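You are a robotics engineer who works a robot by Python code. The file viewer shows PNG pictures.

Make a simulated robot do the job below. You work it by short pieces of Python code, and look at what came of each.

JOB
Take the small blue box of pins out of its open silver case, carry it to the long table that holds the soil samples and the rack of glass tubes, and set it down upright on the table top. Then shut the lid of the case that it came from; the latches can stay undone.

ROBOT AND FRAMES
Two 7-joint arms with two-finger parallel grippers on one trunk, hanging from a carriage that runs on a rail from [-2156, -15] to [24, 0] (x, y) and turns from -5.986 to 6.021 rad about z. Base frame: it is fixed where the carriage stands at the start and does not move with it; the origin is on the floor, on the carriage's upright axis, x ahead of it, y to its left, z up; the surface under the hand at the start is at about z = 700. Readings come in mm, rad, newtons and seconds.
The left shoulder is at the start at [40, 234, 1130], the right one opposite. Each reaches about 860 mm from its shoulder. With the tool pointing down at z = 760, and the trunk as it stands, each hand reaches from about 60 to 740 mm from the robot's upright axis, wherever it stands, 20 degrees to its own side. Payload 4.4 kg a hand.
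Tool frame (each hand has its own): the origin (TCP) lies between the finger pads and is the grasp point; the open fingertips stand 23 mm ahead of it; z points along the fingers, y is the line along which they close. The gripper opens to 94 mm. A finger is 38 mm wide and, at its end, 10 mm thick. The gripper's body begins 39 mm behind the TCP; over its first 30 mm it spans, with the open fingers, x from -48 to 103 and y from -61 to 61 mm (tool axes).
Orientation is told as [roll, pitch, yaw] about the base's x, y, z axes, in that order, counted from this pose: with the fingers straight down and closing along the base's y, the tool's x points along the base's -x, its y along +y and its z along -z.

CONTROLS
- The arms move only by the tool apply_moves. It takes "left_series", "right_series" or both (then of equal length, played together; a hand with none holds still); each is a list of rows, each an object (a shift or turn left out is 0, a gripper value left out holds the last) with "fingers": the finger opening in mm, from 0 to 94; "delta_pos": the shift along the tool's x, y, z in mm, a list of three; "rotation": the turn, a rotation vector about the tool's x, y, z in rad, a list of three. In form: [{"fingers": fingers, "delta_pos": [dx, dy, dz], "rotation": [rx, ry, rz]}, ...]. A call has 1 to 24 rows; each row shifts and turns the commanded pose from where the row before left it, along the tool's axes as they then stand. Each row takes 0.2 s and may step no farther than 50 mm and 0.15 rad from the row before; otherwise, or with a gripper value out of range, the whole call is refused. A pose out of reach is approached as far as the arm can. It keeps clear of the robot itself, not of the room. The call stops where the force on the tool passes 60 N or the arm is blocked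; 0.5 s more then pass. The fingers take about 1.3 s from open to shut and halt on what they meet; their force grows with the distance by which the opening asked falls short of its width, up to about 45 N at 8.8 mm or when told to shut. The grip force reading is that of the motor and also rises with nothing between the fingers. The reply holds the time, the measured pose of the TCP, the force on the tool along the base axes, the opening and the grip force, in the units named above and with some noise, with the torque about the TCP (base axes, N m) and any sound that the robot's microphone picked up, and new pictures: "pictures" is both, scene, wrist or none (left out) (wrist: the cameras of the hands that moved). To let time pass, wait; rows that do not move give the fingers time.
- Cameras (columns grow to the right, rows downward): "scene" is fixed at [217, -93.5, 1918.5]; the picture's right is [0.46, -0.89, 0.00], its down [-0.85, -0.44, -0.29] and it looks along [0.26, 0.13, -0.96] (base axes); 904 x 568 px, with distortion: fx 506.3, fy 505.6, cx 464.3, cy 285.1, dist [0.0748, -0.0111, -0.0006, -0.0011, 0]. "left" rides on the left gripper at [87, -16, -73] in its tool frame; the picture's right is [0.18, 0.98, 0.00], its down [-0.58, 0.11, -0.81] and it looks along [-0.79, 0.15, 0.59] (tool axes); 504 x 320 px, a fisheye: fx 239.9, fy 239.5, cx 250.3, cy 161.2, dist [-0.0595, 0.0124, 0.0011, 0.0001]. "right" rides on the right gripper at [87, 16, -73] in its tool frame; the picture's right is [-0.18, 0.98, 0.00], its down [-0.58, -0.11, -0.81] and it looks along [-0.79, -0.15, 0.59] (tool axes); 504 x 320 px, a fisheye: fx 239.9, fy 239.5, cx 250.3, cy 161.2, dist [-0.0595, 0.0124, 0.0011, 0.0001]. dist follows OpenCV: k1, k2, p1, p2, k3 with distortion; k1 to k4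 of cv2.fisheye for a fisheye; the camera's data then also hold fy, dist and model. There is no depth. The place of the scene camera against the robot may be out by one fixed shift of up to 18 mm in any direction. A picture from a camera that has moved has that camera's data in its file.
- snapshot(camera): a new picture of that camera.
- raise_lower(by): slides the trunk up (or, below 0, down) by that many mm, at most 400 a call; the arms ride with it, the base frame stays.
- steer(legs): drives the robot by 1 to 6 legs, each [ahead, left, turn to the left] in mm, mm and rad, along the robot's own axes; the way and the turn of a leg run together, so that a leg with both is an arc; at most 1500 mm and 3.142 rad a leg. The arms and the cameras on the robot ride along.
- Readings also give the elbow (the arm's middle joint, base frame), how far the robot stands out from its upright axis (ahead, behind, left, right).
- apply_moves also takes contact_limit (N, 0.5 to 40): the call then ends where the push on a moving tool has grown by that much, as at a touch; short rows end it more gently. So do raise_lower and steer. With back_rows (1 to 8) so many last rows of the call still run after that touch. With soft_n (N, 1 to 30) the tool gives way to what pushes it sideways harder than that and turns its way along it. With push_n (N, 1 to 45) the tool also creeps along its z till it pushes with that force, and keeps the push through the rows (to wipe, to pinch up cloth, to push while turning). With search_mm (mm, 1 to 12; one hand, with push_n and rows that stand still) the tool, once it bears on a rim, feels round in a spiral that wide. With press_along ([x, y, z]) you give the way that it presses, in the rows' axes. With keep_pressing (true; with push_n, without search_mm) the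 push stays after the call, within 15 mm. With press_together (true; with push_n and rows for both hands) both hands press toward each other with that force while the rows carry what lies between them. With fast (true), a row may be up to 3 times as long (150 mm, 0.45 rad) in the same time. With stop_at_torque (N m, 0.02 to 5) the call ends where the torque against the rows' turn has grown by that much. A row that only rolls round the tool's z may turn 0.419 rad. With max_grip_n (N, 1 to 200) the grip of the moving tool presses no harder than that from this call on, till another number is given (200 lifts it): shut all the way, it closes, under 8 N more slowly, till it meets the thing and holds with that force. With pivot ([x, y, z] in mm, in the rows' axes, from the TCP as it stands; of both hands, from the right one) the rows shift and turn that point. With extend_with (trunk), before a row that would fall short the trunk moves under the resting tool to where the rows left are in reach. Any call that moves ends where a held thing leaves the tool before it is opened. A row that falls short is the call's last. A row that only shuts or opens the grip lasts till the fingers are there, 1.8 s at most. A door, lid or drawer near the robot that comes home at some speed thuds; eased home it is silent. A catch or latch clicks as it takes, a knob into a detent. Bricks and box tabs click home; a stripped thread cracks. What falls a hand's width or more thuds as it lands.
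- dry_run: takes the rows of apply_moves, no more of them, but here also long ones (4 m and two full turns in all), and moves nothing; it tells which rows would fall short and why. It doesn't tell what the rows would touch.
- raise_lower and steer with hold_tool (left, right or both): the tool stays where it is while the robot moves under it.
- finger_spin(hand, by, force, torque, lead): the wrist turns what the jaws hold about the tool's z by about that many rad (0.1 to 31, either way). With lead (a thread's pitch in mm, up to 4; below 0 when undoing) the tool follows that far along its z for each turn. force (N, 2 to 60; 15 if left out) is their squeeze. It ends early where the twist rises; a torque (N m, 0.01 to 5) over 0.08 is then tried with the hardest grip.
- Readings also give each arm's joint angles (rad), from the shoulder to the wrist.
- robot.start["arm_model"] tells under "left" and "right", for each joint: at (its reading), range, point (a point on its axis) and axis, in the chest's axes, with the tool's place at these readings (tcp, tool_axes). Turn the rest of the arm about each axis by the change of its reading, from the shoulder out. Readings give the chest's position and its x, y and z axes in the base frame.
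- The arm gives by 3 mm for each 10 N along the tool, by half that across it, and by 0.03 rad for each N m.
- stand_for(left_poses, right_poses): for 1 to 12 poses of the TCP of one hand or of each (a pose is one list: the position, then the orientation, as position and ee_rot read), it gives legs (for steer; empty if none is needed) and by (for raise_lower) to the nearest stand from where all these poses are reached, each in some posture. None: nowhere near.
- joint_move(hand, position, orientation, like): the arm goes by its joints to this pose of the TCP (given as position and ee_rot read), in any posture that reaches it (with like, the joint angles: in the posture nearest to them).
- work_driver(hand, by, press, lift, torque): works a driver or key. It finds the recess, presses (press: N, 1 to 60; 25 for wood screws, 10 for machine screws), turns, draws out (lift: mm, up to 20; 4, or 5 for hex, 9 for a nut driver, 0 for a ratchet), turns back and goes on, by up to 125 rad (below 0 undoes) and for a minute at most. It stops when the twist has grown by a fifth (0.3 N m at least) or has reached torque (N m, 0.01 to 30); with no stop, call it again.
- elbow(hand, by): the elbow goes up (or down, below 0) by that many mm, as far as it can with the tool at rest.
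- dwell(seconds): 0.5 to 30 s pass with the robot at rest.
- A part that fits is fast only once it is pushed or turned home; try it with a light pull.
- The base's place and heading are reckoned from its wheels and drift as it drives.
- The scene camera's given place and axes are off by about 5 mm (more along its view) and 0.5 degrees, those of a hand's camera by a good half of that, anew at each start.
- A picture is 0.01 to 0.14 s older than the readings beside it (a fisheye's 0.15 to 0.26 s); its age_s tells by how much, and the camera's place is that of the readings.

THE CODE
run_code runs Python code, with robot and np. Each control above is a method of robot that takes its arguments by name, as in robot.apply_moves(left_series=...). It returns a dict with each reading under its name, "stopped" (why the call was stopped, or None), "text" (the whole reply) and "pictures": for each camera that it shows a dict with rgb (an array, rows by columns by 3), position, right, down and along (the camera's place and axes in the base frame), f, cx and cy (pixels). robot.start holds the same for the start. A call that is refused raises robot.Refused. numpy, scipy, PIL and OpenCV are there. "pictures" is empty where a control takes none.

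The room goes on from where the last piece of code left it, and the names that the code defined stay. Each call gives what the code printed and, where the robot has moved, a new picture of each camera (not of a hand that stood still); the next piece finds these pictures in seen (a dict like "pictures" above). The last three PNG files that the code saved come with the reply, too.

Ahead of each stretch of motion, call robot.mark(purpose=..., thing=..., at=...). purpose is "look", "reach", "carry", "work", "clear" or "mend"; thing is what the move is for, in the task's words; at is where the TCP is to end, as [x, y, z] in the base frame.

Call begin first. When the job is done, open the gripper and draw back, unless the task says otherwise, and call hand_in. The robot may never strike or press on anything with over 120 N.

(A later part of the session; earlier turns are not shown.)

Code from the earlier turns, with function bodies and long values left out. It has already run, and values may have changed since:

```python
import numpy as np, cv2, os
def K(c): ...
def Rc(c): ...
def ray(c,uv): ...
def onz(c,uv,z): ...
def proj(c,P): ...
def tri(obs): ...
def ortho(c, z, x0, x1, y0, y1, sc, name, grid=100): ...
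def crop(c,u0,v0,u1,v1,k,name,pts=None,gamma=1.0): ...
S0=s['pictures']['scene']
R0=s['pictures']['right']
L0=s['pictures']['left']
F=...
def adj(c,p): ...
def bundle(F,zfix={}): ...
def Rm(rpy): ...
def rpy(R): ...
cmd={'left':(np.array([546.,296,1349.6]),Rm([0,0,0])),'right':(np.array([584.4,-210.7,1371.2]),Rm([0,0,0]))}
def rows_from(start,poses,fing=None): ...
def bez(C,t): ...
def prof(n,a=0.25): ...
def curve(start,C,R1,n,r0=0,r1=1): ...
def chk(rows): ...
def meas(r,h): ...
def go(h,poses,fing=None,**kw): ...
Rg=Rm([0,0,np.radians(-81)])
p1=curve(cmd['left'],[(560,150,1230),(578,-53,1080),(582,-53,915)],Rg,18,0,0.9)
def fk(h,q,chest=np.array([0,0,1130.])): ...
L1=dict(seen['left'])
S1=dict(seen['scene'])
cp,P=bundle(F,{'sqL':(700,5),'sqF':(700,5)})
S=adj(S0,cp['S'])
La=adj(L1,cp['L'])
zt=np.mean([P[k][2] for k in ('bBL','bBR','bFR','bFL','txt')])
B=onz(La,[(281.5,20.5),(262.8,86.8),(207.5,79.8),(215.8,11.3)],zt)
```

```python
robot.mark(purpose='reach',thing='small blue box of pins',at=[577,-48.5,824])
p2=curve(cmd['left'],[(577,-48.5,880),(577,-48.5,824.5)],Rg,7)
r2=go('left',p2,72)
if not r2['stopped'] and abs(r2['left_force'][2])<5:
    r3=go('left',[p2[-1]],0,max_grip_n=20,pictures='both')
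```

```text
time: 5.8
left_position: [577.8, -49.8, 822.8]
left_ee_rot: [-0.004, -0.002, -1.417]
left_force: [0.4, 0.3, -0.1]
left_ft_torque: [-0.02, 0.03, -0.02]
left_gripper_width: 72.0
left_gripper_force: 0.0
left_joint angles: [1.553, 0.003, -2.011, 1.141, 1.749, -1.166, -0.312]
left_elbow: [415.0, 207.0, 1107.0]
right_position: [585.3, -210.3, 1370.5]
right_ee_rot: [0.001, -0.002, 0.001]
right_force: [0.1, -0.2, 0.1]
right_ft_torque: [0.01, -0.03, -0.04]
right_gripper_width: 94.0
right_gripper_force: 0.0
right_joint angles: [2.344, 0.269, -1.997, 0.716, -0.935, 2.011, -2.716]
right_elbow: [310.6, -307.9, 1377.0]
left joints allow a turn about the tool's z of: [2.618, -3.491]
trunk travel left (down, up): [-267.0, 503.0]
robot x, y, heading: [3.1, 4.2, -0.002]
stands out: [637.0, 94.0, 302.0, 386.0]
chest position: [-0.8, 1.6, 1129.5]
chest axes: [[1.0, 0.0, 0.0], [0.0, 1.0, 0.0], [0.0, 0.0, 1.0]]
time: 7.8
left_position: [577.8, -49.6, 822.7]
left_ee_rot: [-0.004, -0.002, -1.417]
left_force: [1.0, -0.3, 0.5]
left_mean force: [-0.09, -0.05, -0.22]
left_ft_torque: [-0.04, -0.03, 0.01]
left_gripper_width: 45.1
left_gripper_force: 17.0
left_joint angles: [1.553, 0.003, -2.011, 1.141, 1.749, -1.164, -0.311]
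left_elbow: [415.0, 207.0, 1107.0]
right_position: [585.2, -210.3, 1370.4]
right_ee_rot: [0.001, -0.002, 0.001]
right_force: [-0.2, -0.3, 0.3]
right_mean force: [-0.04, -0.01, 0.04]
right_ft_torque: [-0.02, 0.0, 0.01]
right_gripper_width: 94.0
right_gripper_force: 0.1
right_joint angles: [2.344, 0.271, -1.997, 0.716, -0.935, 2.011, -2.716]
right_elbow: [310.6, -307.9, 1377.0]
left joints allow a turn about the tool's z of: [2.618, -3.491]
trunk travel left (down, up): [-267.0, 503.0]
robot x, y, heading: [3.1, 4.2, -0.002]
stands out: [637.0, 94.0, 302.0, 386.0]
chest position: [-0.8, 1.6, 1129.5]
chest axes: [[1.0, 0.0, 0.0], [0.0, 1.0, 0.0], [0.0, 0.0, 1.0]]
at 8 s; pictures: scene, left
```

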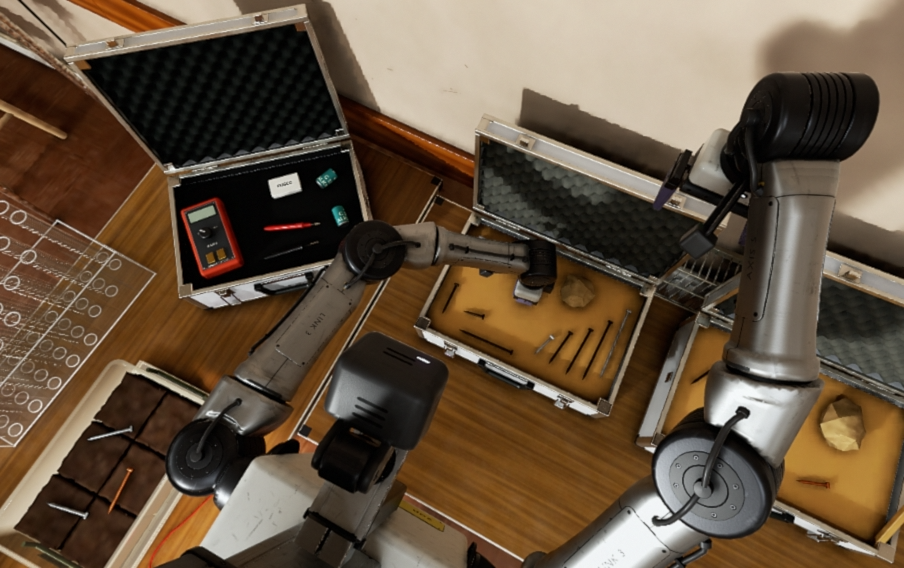

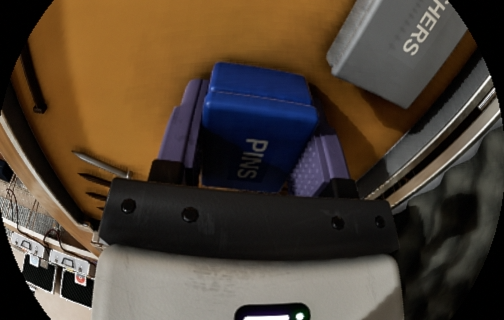

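```python
L2=dict(seen['left']);L2['n']='L'
Rp=Rm([0,0,np.radians(-40)])
p3=curve(cmd['left'],[(577,-48.5,960),(400,130,930),(228,408,870),(228,408,742)],Rp,21,0.1,0.85)
for q,_ in p3: print(q,round(np.linalg.norm(q+[0,0,162]-[40,234,1130])))
rw=rows_from(cmd['left'],p3);chk(rw)
t=robot.dry_run(left_series=rw)['text'];print(t)
if t.startswith('every'):
    robot.mark(purpose='carry',thing='small blue box of pins',at=[228,408,730])
    r4=go('left',p3,pictures='both')
```

```text
[576.9 -48.4 828.6] 622
[575.9 -47.4 840.9] 619
[571.2 -42.4 860.2] 608
[558.5 -28.8 882. ] 588
[536.7  -4.6 899.3] 555
[509.2  27.2 909.3] 516
[481.5  60.2 913. ] 478
[454.2  93.8 912.7] 441
[427.5 127.6 909.6] 406
[401.2 161.6 904.1] 374
[375.5 195.6 896.5] 345
[350.4 229.5 887. ] 321
[326.  263.3 875.4] 302
[302.4 296.7 861.4] 290
[279.8 329.4 844.3] 286
[258.7 360.6 823.1] 291
[242.9 384.8 800. ] 304
[233.3 399.7 777.3] 318
[229.1 406.3 758.3] 331
[228.1 407.9 746.1] 339
[228. 408. 742.] 342
21 max step 43.26294323391359 0.06053286952536235
every row is in reach
time: 12.4
left_position: [228.5, 406.9, 741.7]
left_ee_rot: [-0.001, 0.0, -0.701]
left_force: [-0.1, -0.1, 0.0]
left_ft_torque: [0.0, 0.0, -0.03]
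left_gripper_width: 45.1
left_gripper_force: 17.0
left_joint angles: [1.417, 1.557, -2.297, 2.316, 0.883, -0.97, 0.278]
left_elbow: [67.4, 609.3, 1103.6]
right_position: [585.3, -210.3, 1370.5]
right_ee_rot: [0.001, -0.002, 0.001]
right_force: [-0.1, 0.4, -0.6]
right_ft_torque: [-0.03, -0.03, -0.01]
right_gripper_width: 94.0
right_gripper_force: 0.0
right_joint angles: [2.346, 0.269, -2.0, 0.716, -0.934, 2.009, -2.716]
right_elbow: [311.1, -306.8, 1378.8]
left joints allow a turn about the tool's z of: [3.142, -2.618]
trunk travel left (down, up): [-267.0, 503.0]
robot x, y, heading: [3.1, 4.2, -0.002]
stands out: [637.0, 94.0, 680.0, 386.0]
chest position: [-0.7, 1.5, 1129.5]
chest axes: [[1.0, 0.0, 0.0001], [0.0, 1.0, -0.0001], [-0.0001, 0.0001, 1.0]]
at 12 s; pictures: scene, left
```

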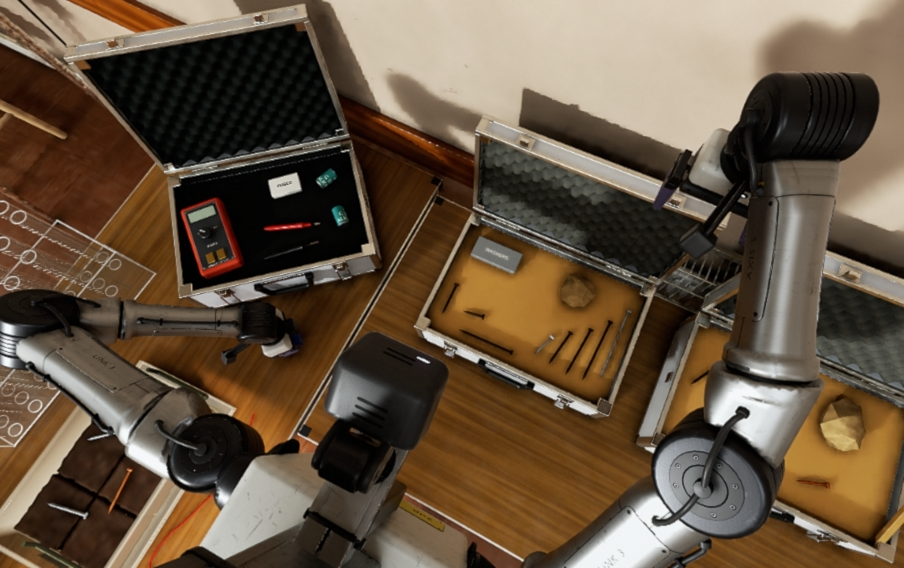

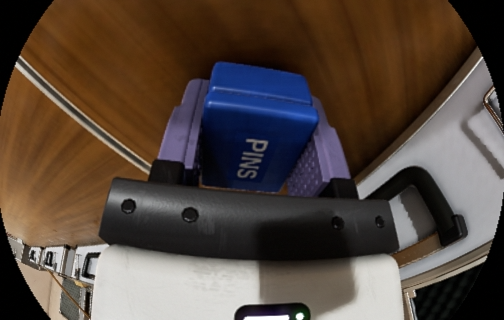

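```python
robot.mark(purpose='carry',thing='small blue box of pins',at=[228,408,729])
p4=[(np.array([228,408,z],float),Rp) for z in (738,735,733,731,729,727,725,723,721)]
r5=go('left',p4,contact_limit=3,pictures='both')
```

```text
time: 14.5
left_position: [228.6, 408.2, 726.5]
left_ee_rot: [-0.001, 0.0, -0.701]
left_force: [0.0, -0.2, -0.6]
left_ft_torque: [-0.01, -0.01, 0.01]
left_gripper_width: 45.1
left_gripper_force: 17.1
left_joint angles: [1.293, 1.522, -2.217, 2.281, 0.852, -0.932, 0.309]
left_elbow: [79.7, 606.6, 1096.9]
right_position: [585.3, -210.3, 1370.5]
right_ee_rot: [0.001, -0.002, 0.001]
right_force: [0.0, 0.2, -0.5]
right_ft_torque: [-0.01, 0.01, -0.01]
right_gripper_width: 94.0
right_gripper_force: 0.0
right_joint angles: [2.346, 0.267, -2.0, 0.709, -0.934, 2.012, -2.719]
right_elbow: [312.7, -306.4, 1378.2]
left joints allow a turn about the tool's z of: [3.316, -2.618]
trunk travel left (down, up): [-266.0, 504.0]
robot x, y, heading: [3.1, 4.2, -0.002]
stands out: [637.0, 94.0, 679.0, 385.0]
chest position: [0.3, -0.3, 1128.7]
chest axes: [[1.0, 0.0, 0.0001], [0.0, 1.0, 0.0001], [-0.0001, -0.0001, 1.0]]
stopped in row 8 (left hand): the force on the tool changed by as much as was asked; the commanded pose now lies on the row's line, as far along as the tool got
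at 15 s; pictures: scene, left
```

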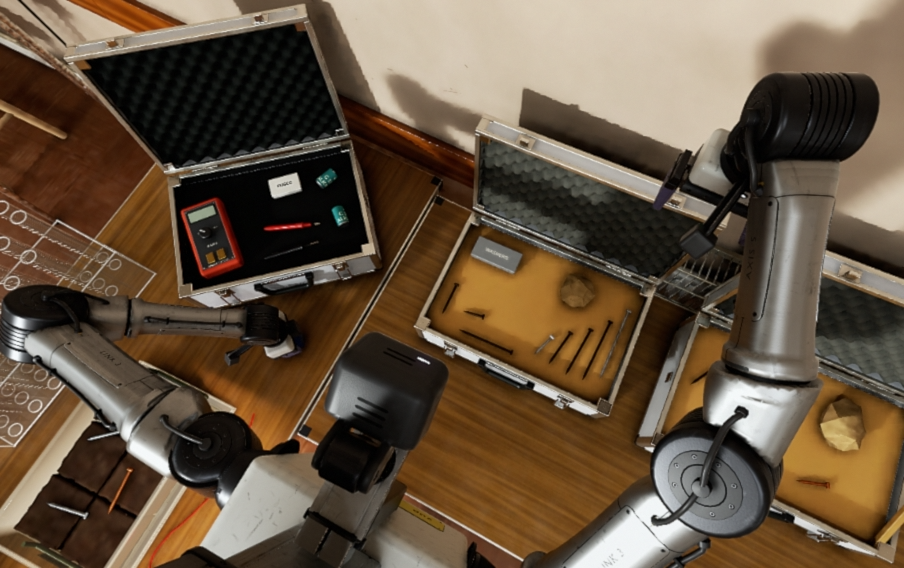

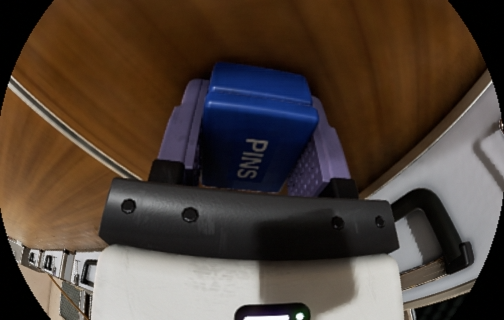

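```python
robot.mark(purpose='clear',thing='small blue box of pins',at=[315,405,915])
r6=go('left',[cmd['left']],72)
p5=curve(cmd['left'],[(228.6,408,810),(235,408,840),(315,405,915)],cmd['left'][1],9)
rw=rows_from(cmd['left'],p5);chk(rw)
t=robot.dry_run(left_series=rw)['text'];print(t)
if t.startswith('every') and r6['left_gripper_width']>65: r7=go('left',p5,pictures='both')
```

```text
time: 15.5
left_position: [227.3, 407.6, 726.1]
left_ee_rot: [-0.001, 0.0, -0.701]
left_force: [-0.5, -0.7, -0.6]
left_mean force: [-0.1, -0.15, 0.04]
left_ft_torque: [-0.01, 0.01, 0.02]
left_gripper_width: 72.3
left_gripper_force: 0.0
left_joint angles: [1.292, 1.522, -2.218, 2.283, 0.848, -0.932, 0.312]
left_elbow: [77.5, 607.9, 1102.0]
right_position: [585.2, -210.3, 1370.4]
right_ee_rot: [0.001, -0.002, 0.001]
right_force: [-0.1, -0.8, 0.1]
right_mean force: [0.23, 0.01, -0.06]
right_ft_torque: [0.02, -0.03, -0.01]
right_gripper_width: 94.0
right_gripper_force: 0.1
right_joint angles: [2.346, 0.267, -2.0, 0.709, -0.934, 2.012, -2.719]
right_elbow: [312.7, -306.4, 1378.2]
left joints allow a turn about the tool's z of: [3.316, -2.618]
trunk travel left (down, up): [-266.0, 504.0]
robot x, y, heading: [3.1, 4.2, -0.002]
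stands out: [637.0, 94.0, 679.0, 385.0]
chest position: [0.2, -0.4, 1128.7]
chest axes: [[1.0, 0.0, 0.0], [0.0, 1.0, 0.0], [0.0, 0.0, 1.0]]
9 max step 31.96917952295818 0.0
every row is in reach
time: 17.8
left_position: [315.4, 404.8, 914.9]
left_ee_rot: [-0.001, 0.0, -0.701]
left_force: [-0.1, -0.6, -0.7]
left_ft_torque: [-0.02, 0.01, -0.01]
left_gripper_width: 72.3
left_gripper_force: 0.0
left_joint angles: [1.552, 1.588, -1.735, 2.36, 1.442, -1.442, 0.079]
left_elbow: [66.2, 607.9, 1121.5]
right_position: [585.1, -210.2, 1370.4]
right_ee_rot: [0.001, -0.002, 0.001]
right_force: [0.2, -0.3, 0.3]
right_ft_torque: [0.03, 0.02, 0.02]
right_gripper_width: 94.0
right_gripper_force: 0.0
right_joint angles: [2.346, 0.267, -2.0, 0.709, -0.934, 2.012, -2.719]
right_elbow: [312.7, -306.4, 1378.2]
left joints allow a turn about the tool's z of: [2.967, -2.793]
trunk travel left (down, up): [-266.0, 504.0]
robot x, y, heading: [3.1, 4.2, -0.002]
stands out: [637.0, 94.0, 680.0, 385.0]
chest position: [0.1, -0.4, 1128.7]
chest axes: [[1.0, 0.0, -0.0001], [0.0, 1.0, 0.0], [0.0001, 0.0, 1.0]]
at 18 s; pictures: scene, left
```

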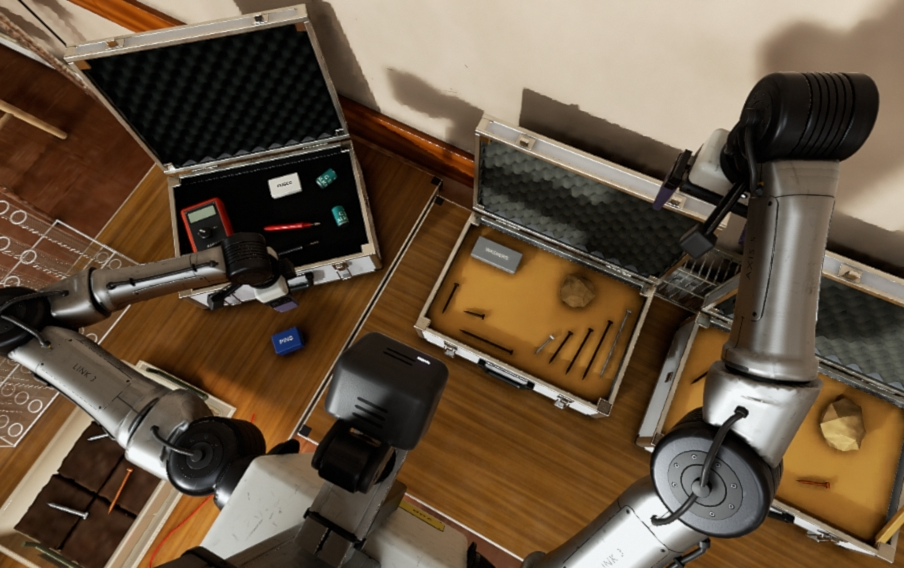

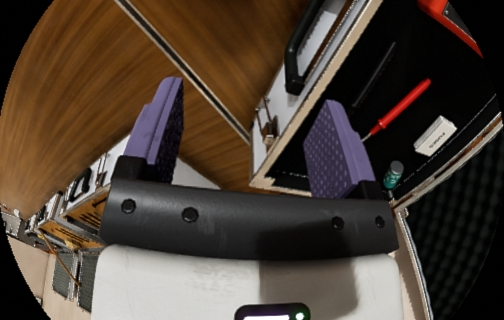

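```python
S2=dict(seen['scene']);S2['n']='S';L3=dict(seen['left']);L3['n']='L'
S=adj(S0,cp['S']);L=adj(L0,cp['L']);Rr=adj(R0,cp['R'])
print('wall',tri([(S,(449,90)),(L,(219.5,110.5))]),tri([(S,(390,68)),(L,(280.5,113))]),tri([(S,(466,66)),(L,(196,137))]))
C=onz(S,[(413,326),(608.7,415.3),(656,286),(472,211)],812);print(C,np.linalg.norm(C-np.roll(C,-1,0),axis=1))
print('lid top R',onz(Rr,[(446.5,70),(442.5,85),(209,93),(215,106.5),(300,75.5),(300,93.5)],1126))
print('lid top S',onz(S,[(475.3,130),(484.5,112.8),(579,170),(579,149)],1126))
print('hinge line L1',onz(La,[(413.5,30.3),(433,1),(385,72),(353,114)],811))
print('front rim L1',onz(La,[(47,10),(54,60),(68,115),(91,175.5)],812))
crop(L3,0,100,260,300,5,'a.png',gamma=0.7)
crop(S2,400,90,760,440,4,'b.png',gamma=0.8)
crop(L2,0,0,504,260,3,'c.png',gamma=0.7)
```

```text
wall (array([ 833.6,  280.7, 1009.9]), [array([0. , 0.5]), array([0.1, 0.4])]) (array([839.9, 430.6, 983.9]), [array([0.3, 1.4]), array([0.5, 1. ])]) (array([ 834.8,  240.1, 1098.8]), [array([0.1, 1.3]), array([0.4, 1. ])])
[[ 381.2  142.4  812. ]
 [ 402.1 -317.5  812. ]
 [ 714.7 -303.4  812. ]
 [ 692.7  153.   812. ]] [460.4 312.9 456.9 311.7]
lid top R [[ 704.1  154.  1126. ]
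 [ 742.4  157.2 1126. ]
 [ 721.8 -303.6 1126. ]
 [ 753.4 -302.2 1126. ]
 [ 713.3 -151.7 1126. ]
 [ 750.7 -153.6 1126. ]]
lid top S [[ 703.2  154.  1126. ]
 [ 742.6  155.2 1126. ]
 [ 713.2  -44.7 1126. ]
 [ 751.3  -27.8 1126. ]]
hinge line L1 [[703.2  32.3 811. ]
 [702.5  69.4 811. ]
 [705.5 -20.5 811. ]
 [707.4 -80.3 811. ]]
front rim L1 [[ 389.7  -38.9  812. ]
 [ 391.9  -96.1  812. ]
 [ 394.8 -176.8  812. ]
 [ 398.6 -318.8  812. ]]
at 18 s; pictures: a.png, b.png, c.png
```

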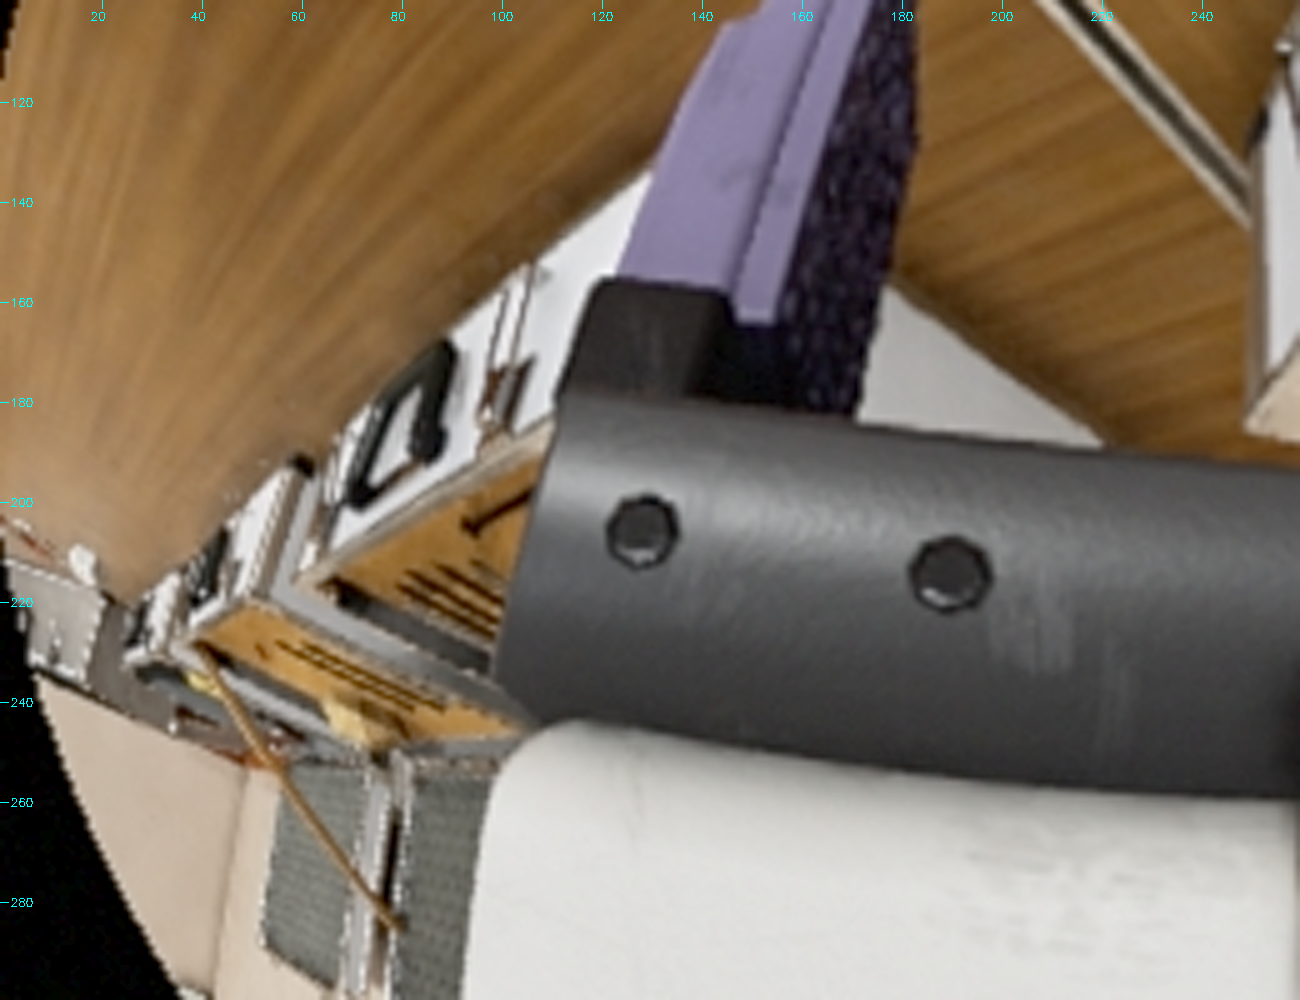

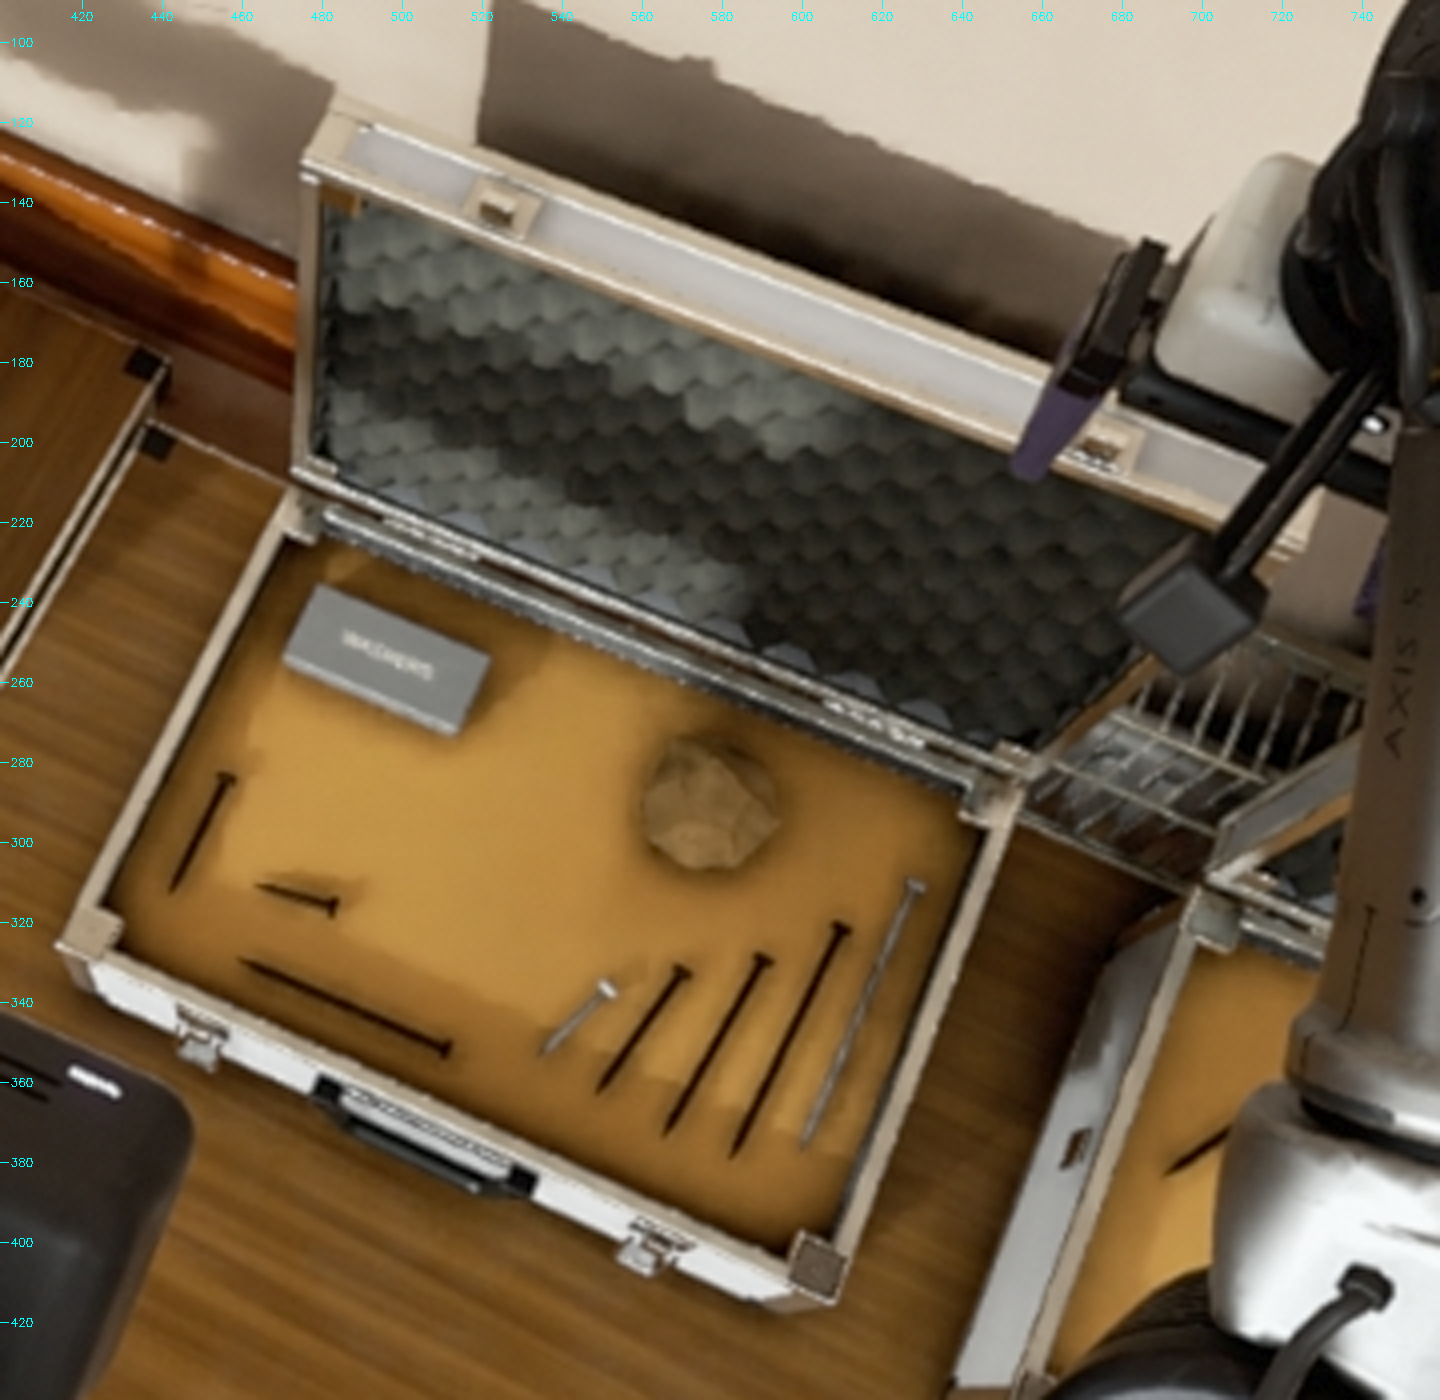

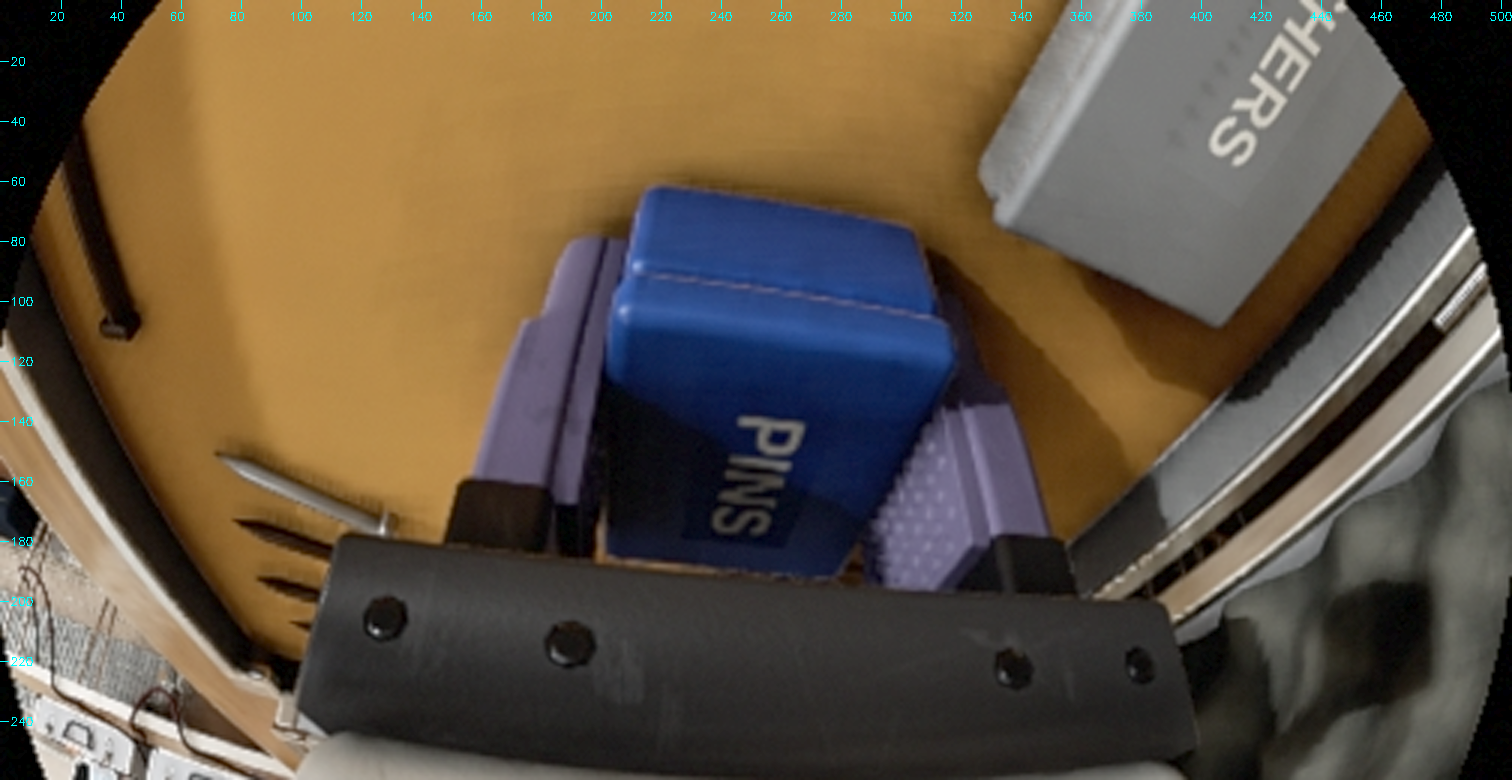

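```python
psi=np.radians(2.3);EX=np.array([np.cos(psi),np.sin(psi),0]);EY=np.array([-np.sin(psi),np.cos(psi),0]);EZ=np.array([0,0,1.])
H=np.array([707.5,-95,812.]);RL=315.5;TL=38
def lidA(th): th=np.radians(th);return H+RL*(-np.cos(th)*EX+np.sin(th)*EZ)
def lidB(th): return lidA(th)+TL*(np.sin(np.radians(th))*EX+np.cos(np.radians(th))*EZ)
def Ra(a):
    a=np.radians(a);z=np.sin(a)*EX-np.cos(a)*EZ;y=np.cos(a)*EX+np.sin(a)*EZ
    return np.stack([np.cross(y,z),y,z],1)
def lp(th,a,d,w,g=0):
    R=Ra(a);return lidA(th)-(23-d)*R[:,2]+(w/2-g)*R[:,1],R
ins=lp(91,20,33.5,62,19.5);pre=(ins[0]+[-1,0,58],Ra(22))
print(ins[0],np.degrees(rpy(ins[1])),Ra(20)[:,0])
p6=curve(cmd['right'],[(660,-140,1300),pre[0]+[-10,0,50],pre[0]],pre[1],15)
rw=rows_from(cmd['right'],p6,62);chk(rw)
print(robot.dry_run(right_series=rw)['text'])
aof=lambda th: np.interp(th,[8,70],[45,20])
key=[p6[4],p6[8],p6[11],pre,ins]+[lp(th,aof(th),20,60) for th in (80,70,55,40,25,12)]+[lp(3,45,10,78),lp(-3,45,-7,78)]
key.append((key[-1][0]+[-5,-20,110],Ra(25)))
for q,R in key: print(q,round(np.linalg.norm(q-162*R[:,2]-[40,-234,1129])))
print(robot.dry_run(right_series=rows_from(cmd['right'],key))['text'])
```

```text
[ 727.4  -94.2 1121.5] [ 20.    0.  -87.7] [-0.  1.  0.]
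15 max step 24.028698711684967 0.13921896978720766
every row is in reach
[ 629.2 -169.7 1326.7] 679
[ 683.5 -123.1 1262.7] 678
[ 717.5  -98.  1206.5] 676
[ 726.4  -94.2 1179.5] 671
[ 727.4  -94.2 1121.5] 663
[ 679.9  -96.1 1135.8] 621
[ 626.8  -98.2 1121.6] 567
[ 552.3 -101.2 1086.3] 471
[ 489.8 -103.7 1033.3] 387
[ 443.5 -105.6  966.2] 330
[ 418.9 -106.6  900.4] 315
[ 411.1 -106.9  865.3] 321
[ 399.  -107.4  844.3] 322
[ 394.  -127.4  954.3] 305
every row is in reach
at 18 s; pictures: scene
```

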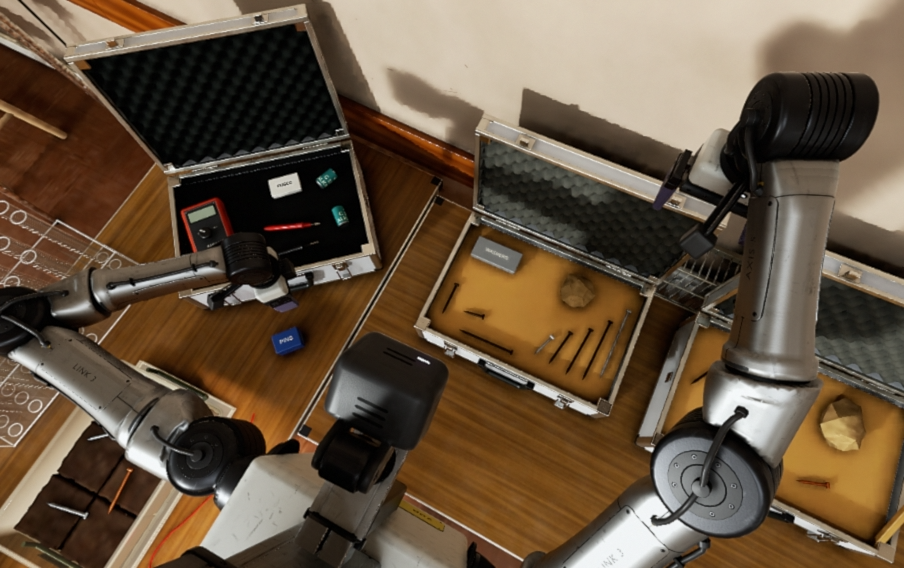

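```python
robot.mark(purpose='reach',thing='lid of the silver case',at=ins[0].tolist())
r8=go('right',p6,62,pictures='both')
def rc(r=None):
    c=dict(robot.snapshot(camera='right')['pictures']['right']);c['n']='R';return c
def overlay(c,th,name,k=3,box=(0,0,504,320)):
    ca=adj(c,cp[c['n']]);pts=[]
    for t in np.arange(-210,100,12):
        for Q in (lidA(th),lidB(th),lidA(0)): pts.append(proj(ca,Q+t*EY)[0])
    crop(c,*box,k,name,pts,gamma=0.75)
R1=rc();overlay(R1,91,'a.png')
```

```text
time: 21.1
left_position: [315.3, 404.8, 914.7]
left_ee_rot: [-0.001, 0.0, -0.701]
left_force: [0.6, -0.4, 0.0]
left_ft_torque: [0.0, -0.02, 0.03]
left_gripper_width: 72.3
left_gripper_force: 0.2
left_joint angles: [1.55, 1.588, -1.737, 2.36, 1.438, -1.438, 0.079]
left_elbow: [63.6, 609.0, 1124.6]
right_position: [725.0, -92.4, 1179.9]
right_ee_rot: [0.385, -0.003, -1.53]
right_force: [-0.4, 0.8, 1.1]
right_ft_torque: [0.03, 0.01, 0.01]
right_gripper_width: 61.8
right_gripper_force: 0.1
right_joint angles: [2.087, 0.093, -2.166, 0.785, -1.037, 1.267, -1.042]
right_elbow: [374.8, -243.5, 1297.6]
right joints allow a turn about the tool's z of: [4.014, -1.92]
trunk travel left (down, up): [-266.0, 504.0]
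robot x, y, heading: [3.1, 4.2, -0.002]
stands out: [773.0, 94.0, 680.0, 328.0]
chest position: [-0.2, 0.2, 1129.2]
chest axes: [[1.0, 0.0, 0.0], [0.0, 1.0, 0.0001], [0.0, -0.0001, 1.0]]
at 21 s; pictures: scene, right, a.png
```

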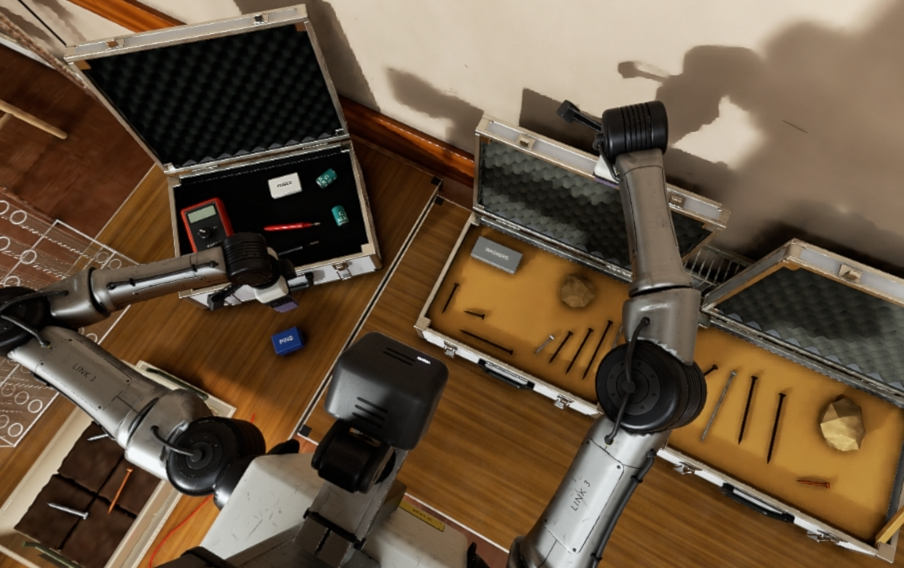

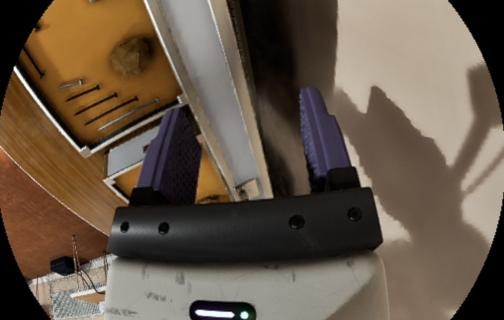

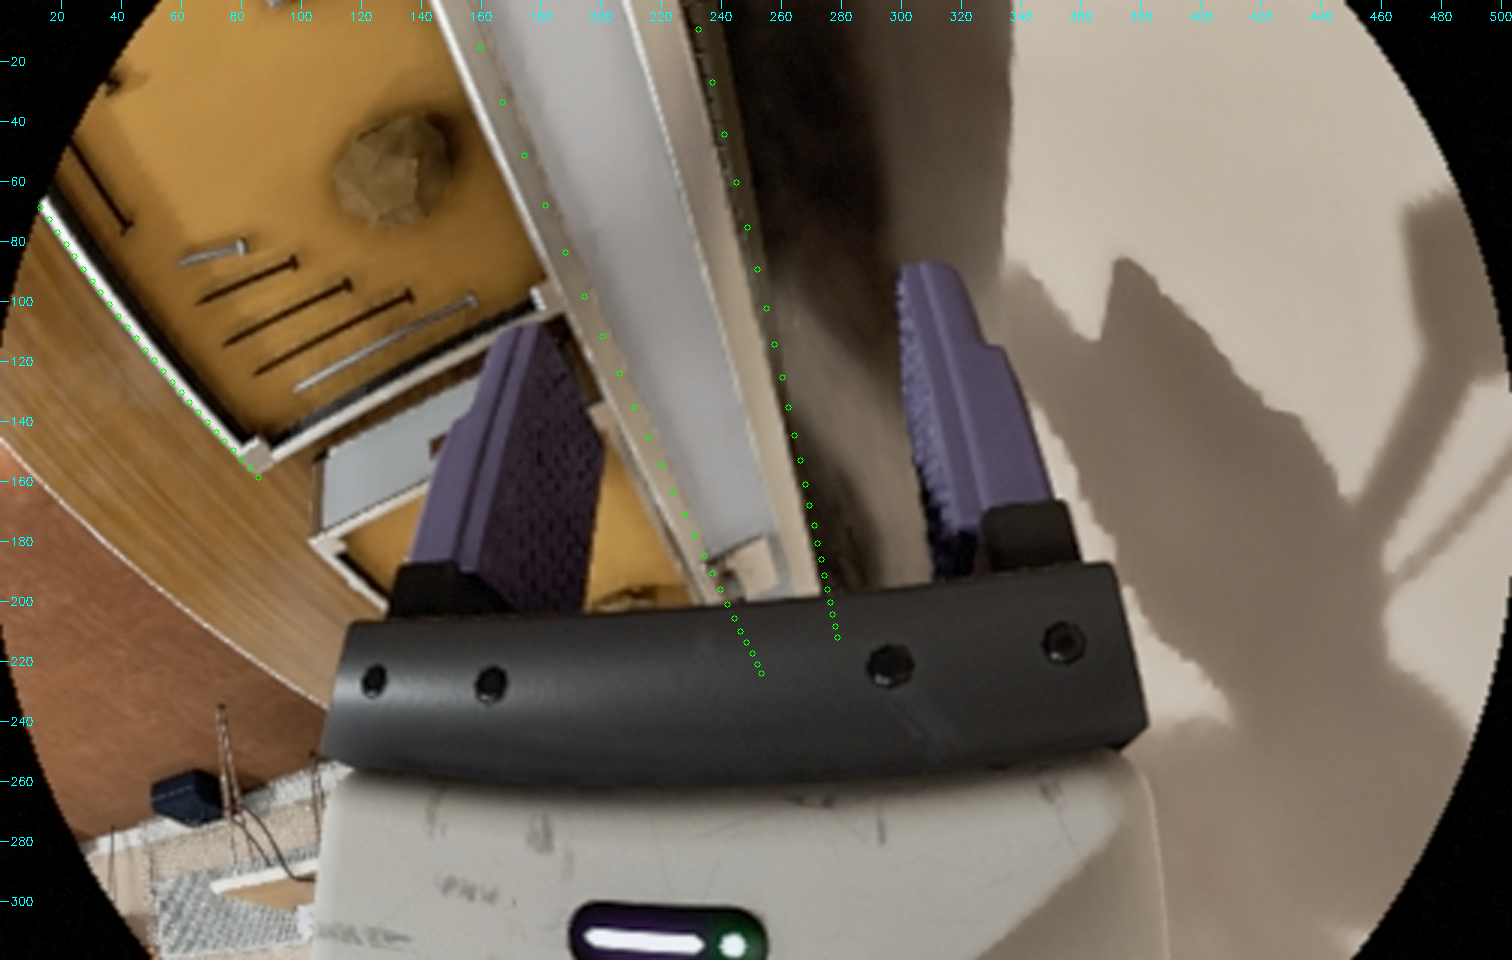

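```python
R1a=adj(R1,cp['R'])
def loc(Q): Q=np.atleast_2d(Q)-H; return np.c_[Q@EX,Q@EY,Q@EZ]
for c in (R1a,R1):
  for z in (1124,1127,1130):
    print(z,'front',loc(onz(c,[(144,0),(165.5,50),(189,101),(213,153),(232,193)],z))[:,:2].ravel(),'back',loc(onz(c,[(224.5,0),(238,50),(251,100),(265,160),(273,195)],z))[:,:2].ravel())
print(loc(lidA(91)),loc(lidB(91)),R1['position'],R1a['position'])
```

```text
1124 front [   0.9   77.9    1.1   43.9    1.4    3.5    0.8  -52.3   -0.4 -119.9] back [  41.2   60.4   41.4   25.4   41.8  -16.7   41.6  -90.6   41.7 -162.5]
1127 front [   1.    78.2    1.3   44.9    1.6    5.5    1.   -49.1   -0.2 -115.1] back [  40.5   61.1   40.7   26.9   41.   -14.3   40.9  -86.5   40.9 -156.7]
1130 front [   1.2   78.5    1.4   46.     1.7    7.5    1.2  -45.8   -0.  -110.3] back [  39.7   61.8   39.9   28.4   40.3  -11.8   40.1  -82.3   40.2 -151. ]
1124 front [  -0.8   76.4   -0.5   42.6   -0.2    2.6   -0.9  -52.9   -2.1 -120. ] back [  39.3   59.1   39.4   24.4   39.8  -17.4   39.6  -90.6   39.6 -161.9]
1127 front [  -0.6   76.7   -0.3   43.7   -0.     4.6   -0.7  -49.6   -1.9 -115.1] back [  38.5   59.8   38.7   25.9   39.   -14.9   38.9  -86.5   38.9 -156.2]
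1130 front [  -0.4   77.    -0.2   44.8    0.1    6.6   -0.5  -46.3   -1.6 -110.3] back [  37.8   60.5   38.    27.4   38.3  -12.5   38.1  -82.3   38.2 -150.4]
[[  5.5   0.  315.5]] [[ 43.5   0.  314.8]] [ 711.5   -5.2 1254.6] [ 712.5   -3.6 1255.6]
at 21 s; pictures: none, as the robot has not moved
```

```python
TL=40
ins=lp(90,20,33.5,62,18.0)
robot.mark(purpose='reach',thing='lid of the silver case',at=ins[0].tolist())
p7=curve(cmd['right'],[ins[0]+[0,0,42],ins[0]],ins[1],6,0,0.5)
r9=go('right',p7,62,pictures='both')
R2=rc();overlay(R2,90,'a.png')
```

```text
time: 22.6
left_position: [315.3, 404.6, 914.7]
left_ee_rot: [-0.001, 0.0, -0.701]
left_force: [0.3, -0.1, 0.2]
left_ft_torque: [0.02, 0.03, 0.04]
left_gripper_width: 72.3
left_gripper_force: 0.0
left_joint angles: [1.55, 1.588, -1.737, 2.36, 1.438, -1.438, 0.079]
left_elbow: [63.6, 609.0, 1124.6]
right_position: [723.0, -93.6, 1121.5]
right_ee_rot: [0.347, -0.001, -1.529]
right_force: [-0.2, -0.1, -0.6]
right_ft_torque: [-0.04, -0.01, 0.0]
right_gripper_width: 61.8
right_gripper_force: 0.1
right_joint angles: [2.037, 0.129, -2.182, 0.897, -1.07, 1.19, -0.977]
right_elbow: [381.8, -255.5, 1281.9]
right joints allow a turn about the tool's z of: [4.014, -2.094]
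trunk travel left (down, up): [-266.0, 504.0]
robot x, y, heading: [3.1, 4.2, -0.002]
stands out: [770.0, 94.0, 680.0, 342.0]
chest position: [-0.1, 0.1, 1129.2]
chest axes: [[1.0, 0.0, 0.0], [0.0, 1.0, 0.0], [0.0, 0.0, 1.0]]
at 23 s; pictures: scene, right, a.png
```

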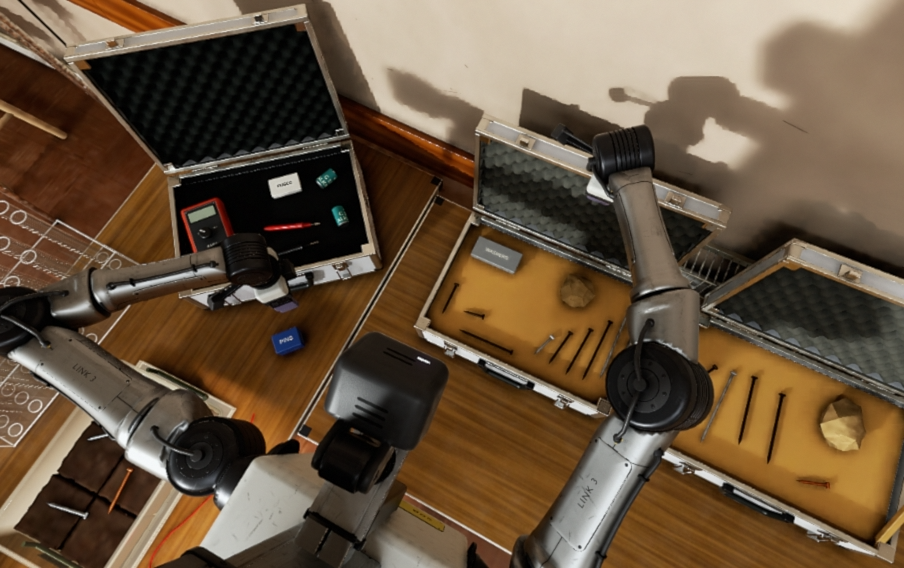

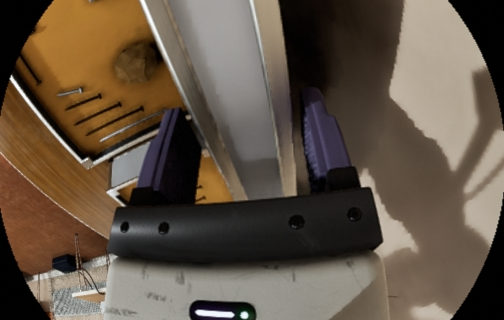

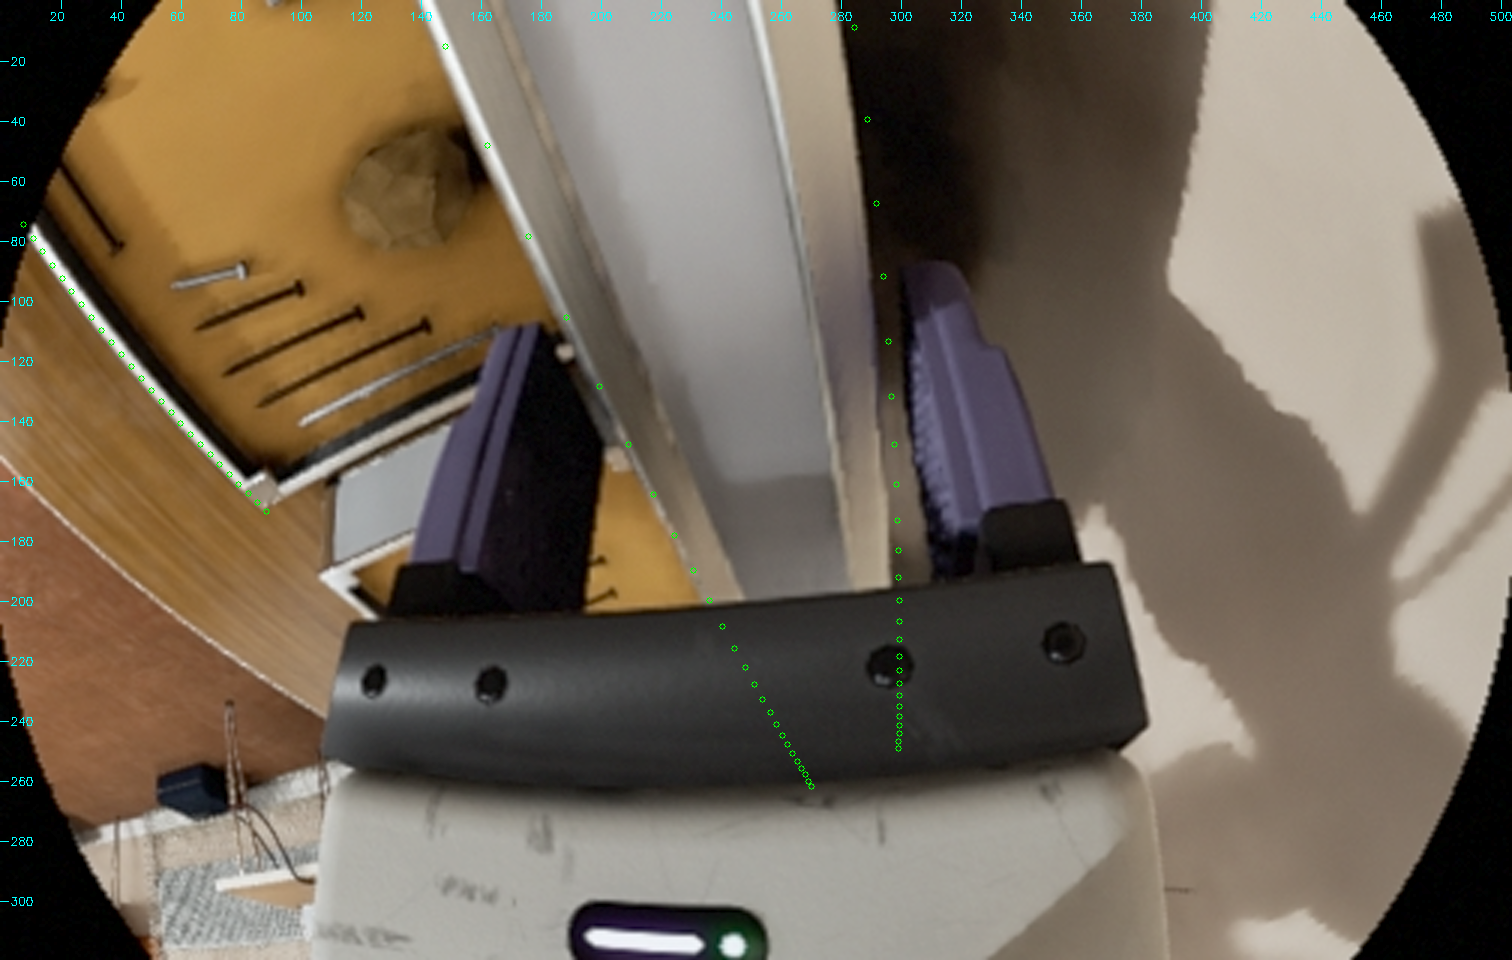

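```python
R2a=adj(R2,cp['R'])
for z in (1120,1124,1127):
    print(z,'front',loc(onz(R2a,[(141,0),(162,52),(185,101),(213,158),(233,199)],z))[:,0],'back',loc(onz(R2a,[(280,0),(286.5,50),(291,100),(295,160),(296.5,195)],z))[:,0])
ths=[90,88.5,86.3,84,81.7,79.4,77,74.3,71.3,68,64.7,62,60.5]
ws=[54,50,47]+[47]*10
p8=[]
for th,w in zip(ths,ws):
    a=aof(th);dl=np.radians(90-th-a)
    g=(w-TL*np.cos(dl))*np.interp(th,[62,76],[0,1]);d=22+max(0,-TL*np.sin(dl))
    p8.append(lp(th,a,d,w,g))
chk(rows_from(cmd['right'],p8,ws))
robot.mark(purpose='work',thing='lid of the silver case',at=p8[-1][0].tolist())
r10=go('right',p8,ws,pictures='both')
R3=rc();overlay(R3,60.5,'a.png')
```

```text
1120 front [-1.  -1.4 -1.2 -1.3 -2.2] back [42.3 42.1 41.7 41.4 41.3]
1124 front [-0.6 -0.9 -0.8 -0.9 -1.7] back [40.5 40.3 39.9 39.6 39.5]
1127 front [-0.2 -0.6 -0.5 -0.5 -1.3] back [39.1 38.9 38.6 38.3 38.2]
13 max step 16.567189727053268 0.02322413924024706
time: 25.6
left_position: [315.5, 404.7, 914.7]
left_ee_rot: [-0.001, 0.0, -0.701]
left_force: [-0.2, 0.1, -0.3]
left_ft_torque: [-0.02, 0.02, 0.01]
left_gripper_width: 72.3
left_gripper_force: 0.0
left_joint angles: [1.548, 1.587, -1.738, 2.358, 1.438, -1.438, 0.079]
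left_elbow: [67.9, 611.4, 1123.9]
right_position: [573.4, -100.8, 1096.6]
right_ee_rot: [0.418, 0.002, -1.529]
right_force: [0.5, -0.1, 0.2]
right_ft_torque: [0.04, -0.01, -0.02]
right_gripper_width: 47.0
right_gripper_force: 0.4
right_joint angles: [2.262, 0.401, -2.196, 1.749, -1.377, 1.012, -0.396]
right_elbow: [326.6, -357.8, 1342.1]
right joints allow a turn about the tool's z of: [3.491, -2.618]
trunk travel left (down, up): [-266.0, 504.0]
robot x, y, heading: [3.1, 4.2, -0.002]
stands out: [614.0, 94.0, 680.0, 435.0]
chest position: [-0.2, -0.0, 1129.6]
chest axes: [[1.0, 0.0, -0.0001], [0.0, 1.0, -0.0001], [0.0001, 0.0001, 1.0]]
at 26 s; pictures: scene, right, a.png
```

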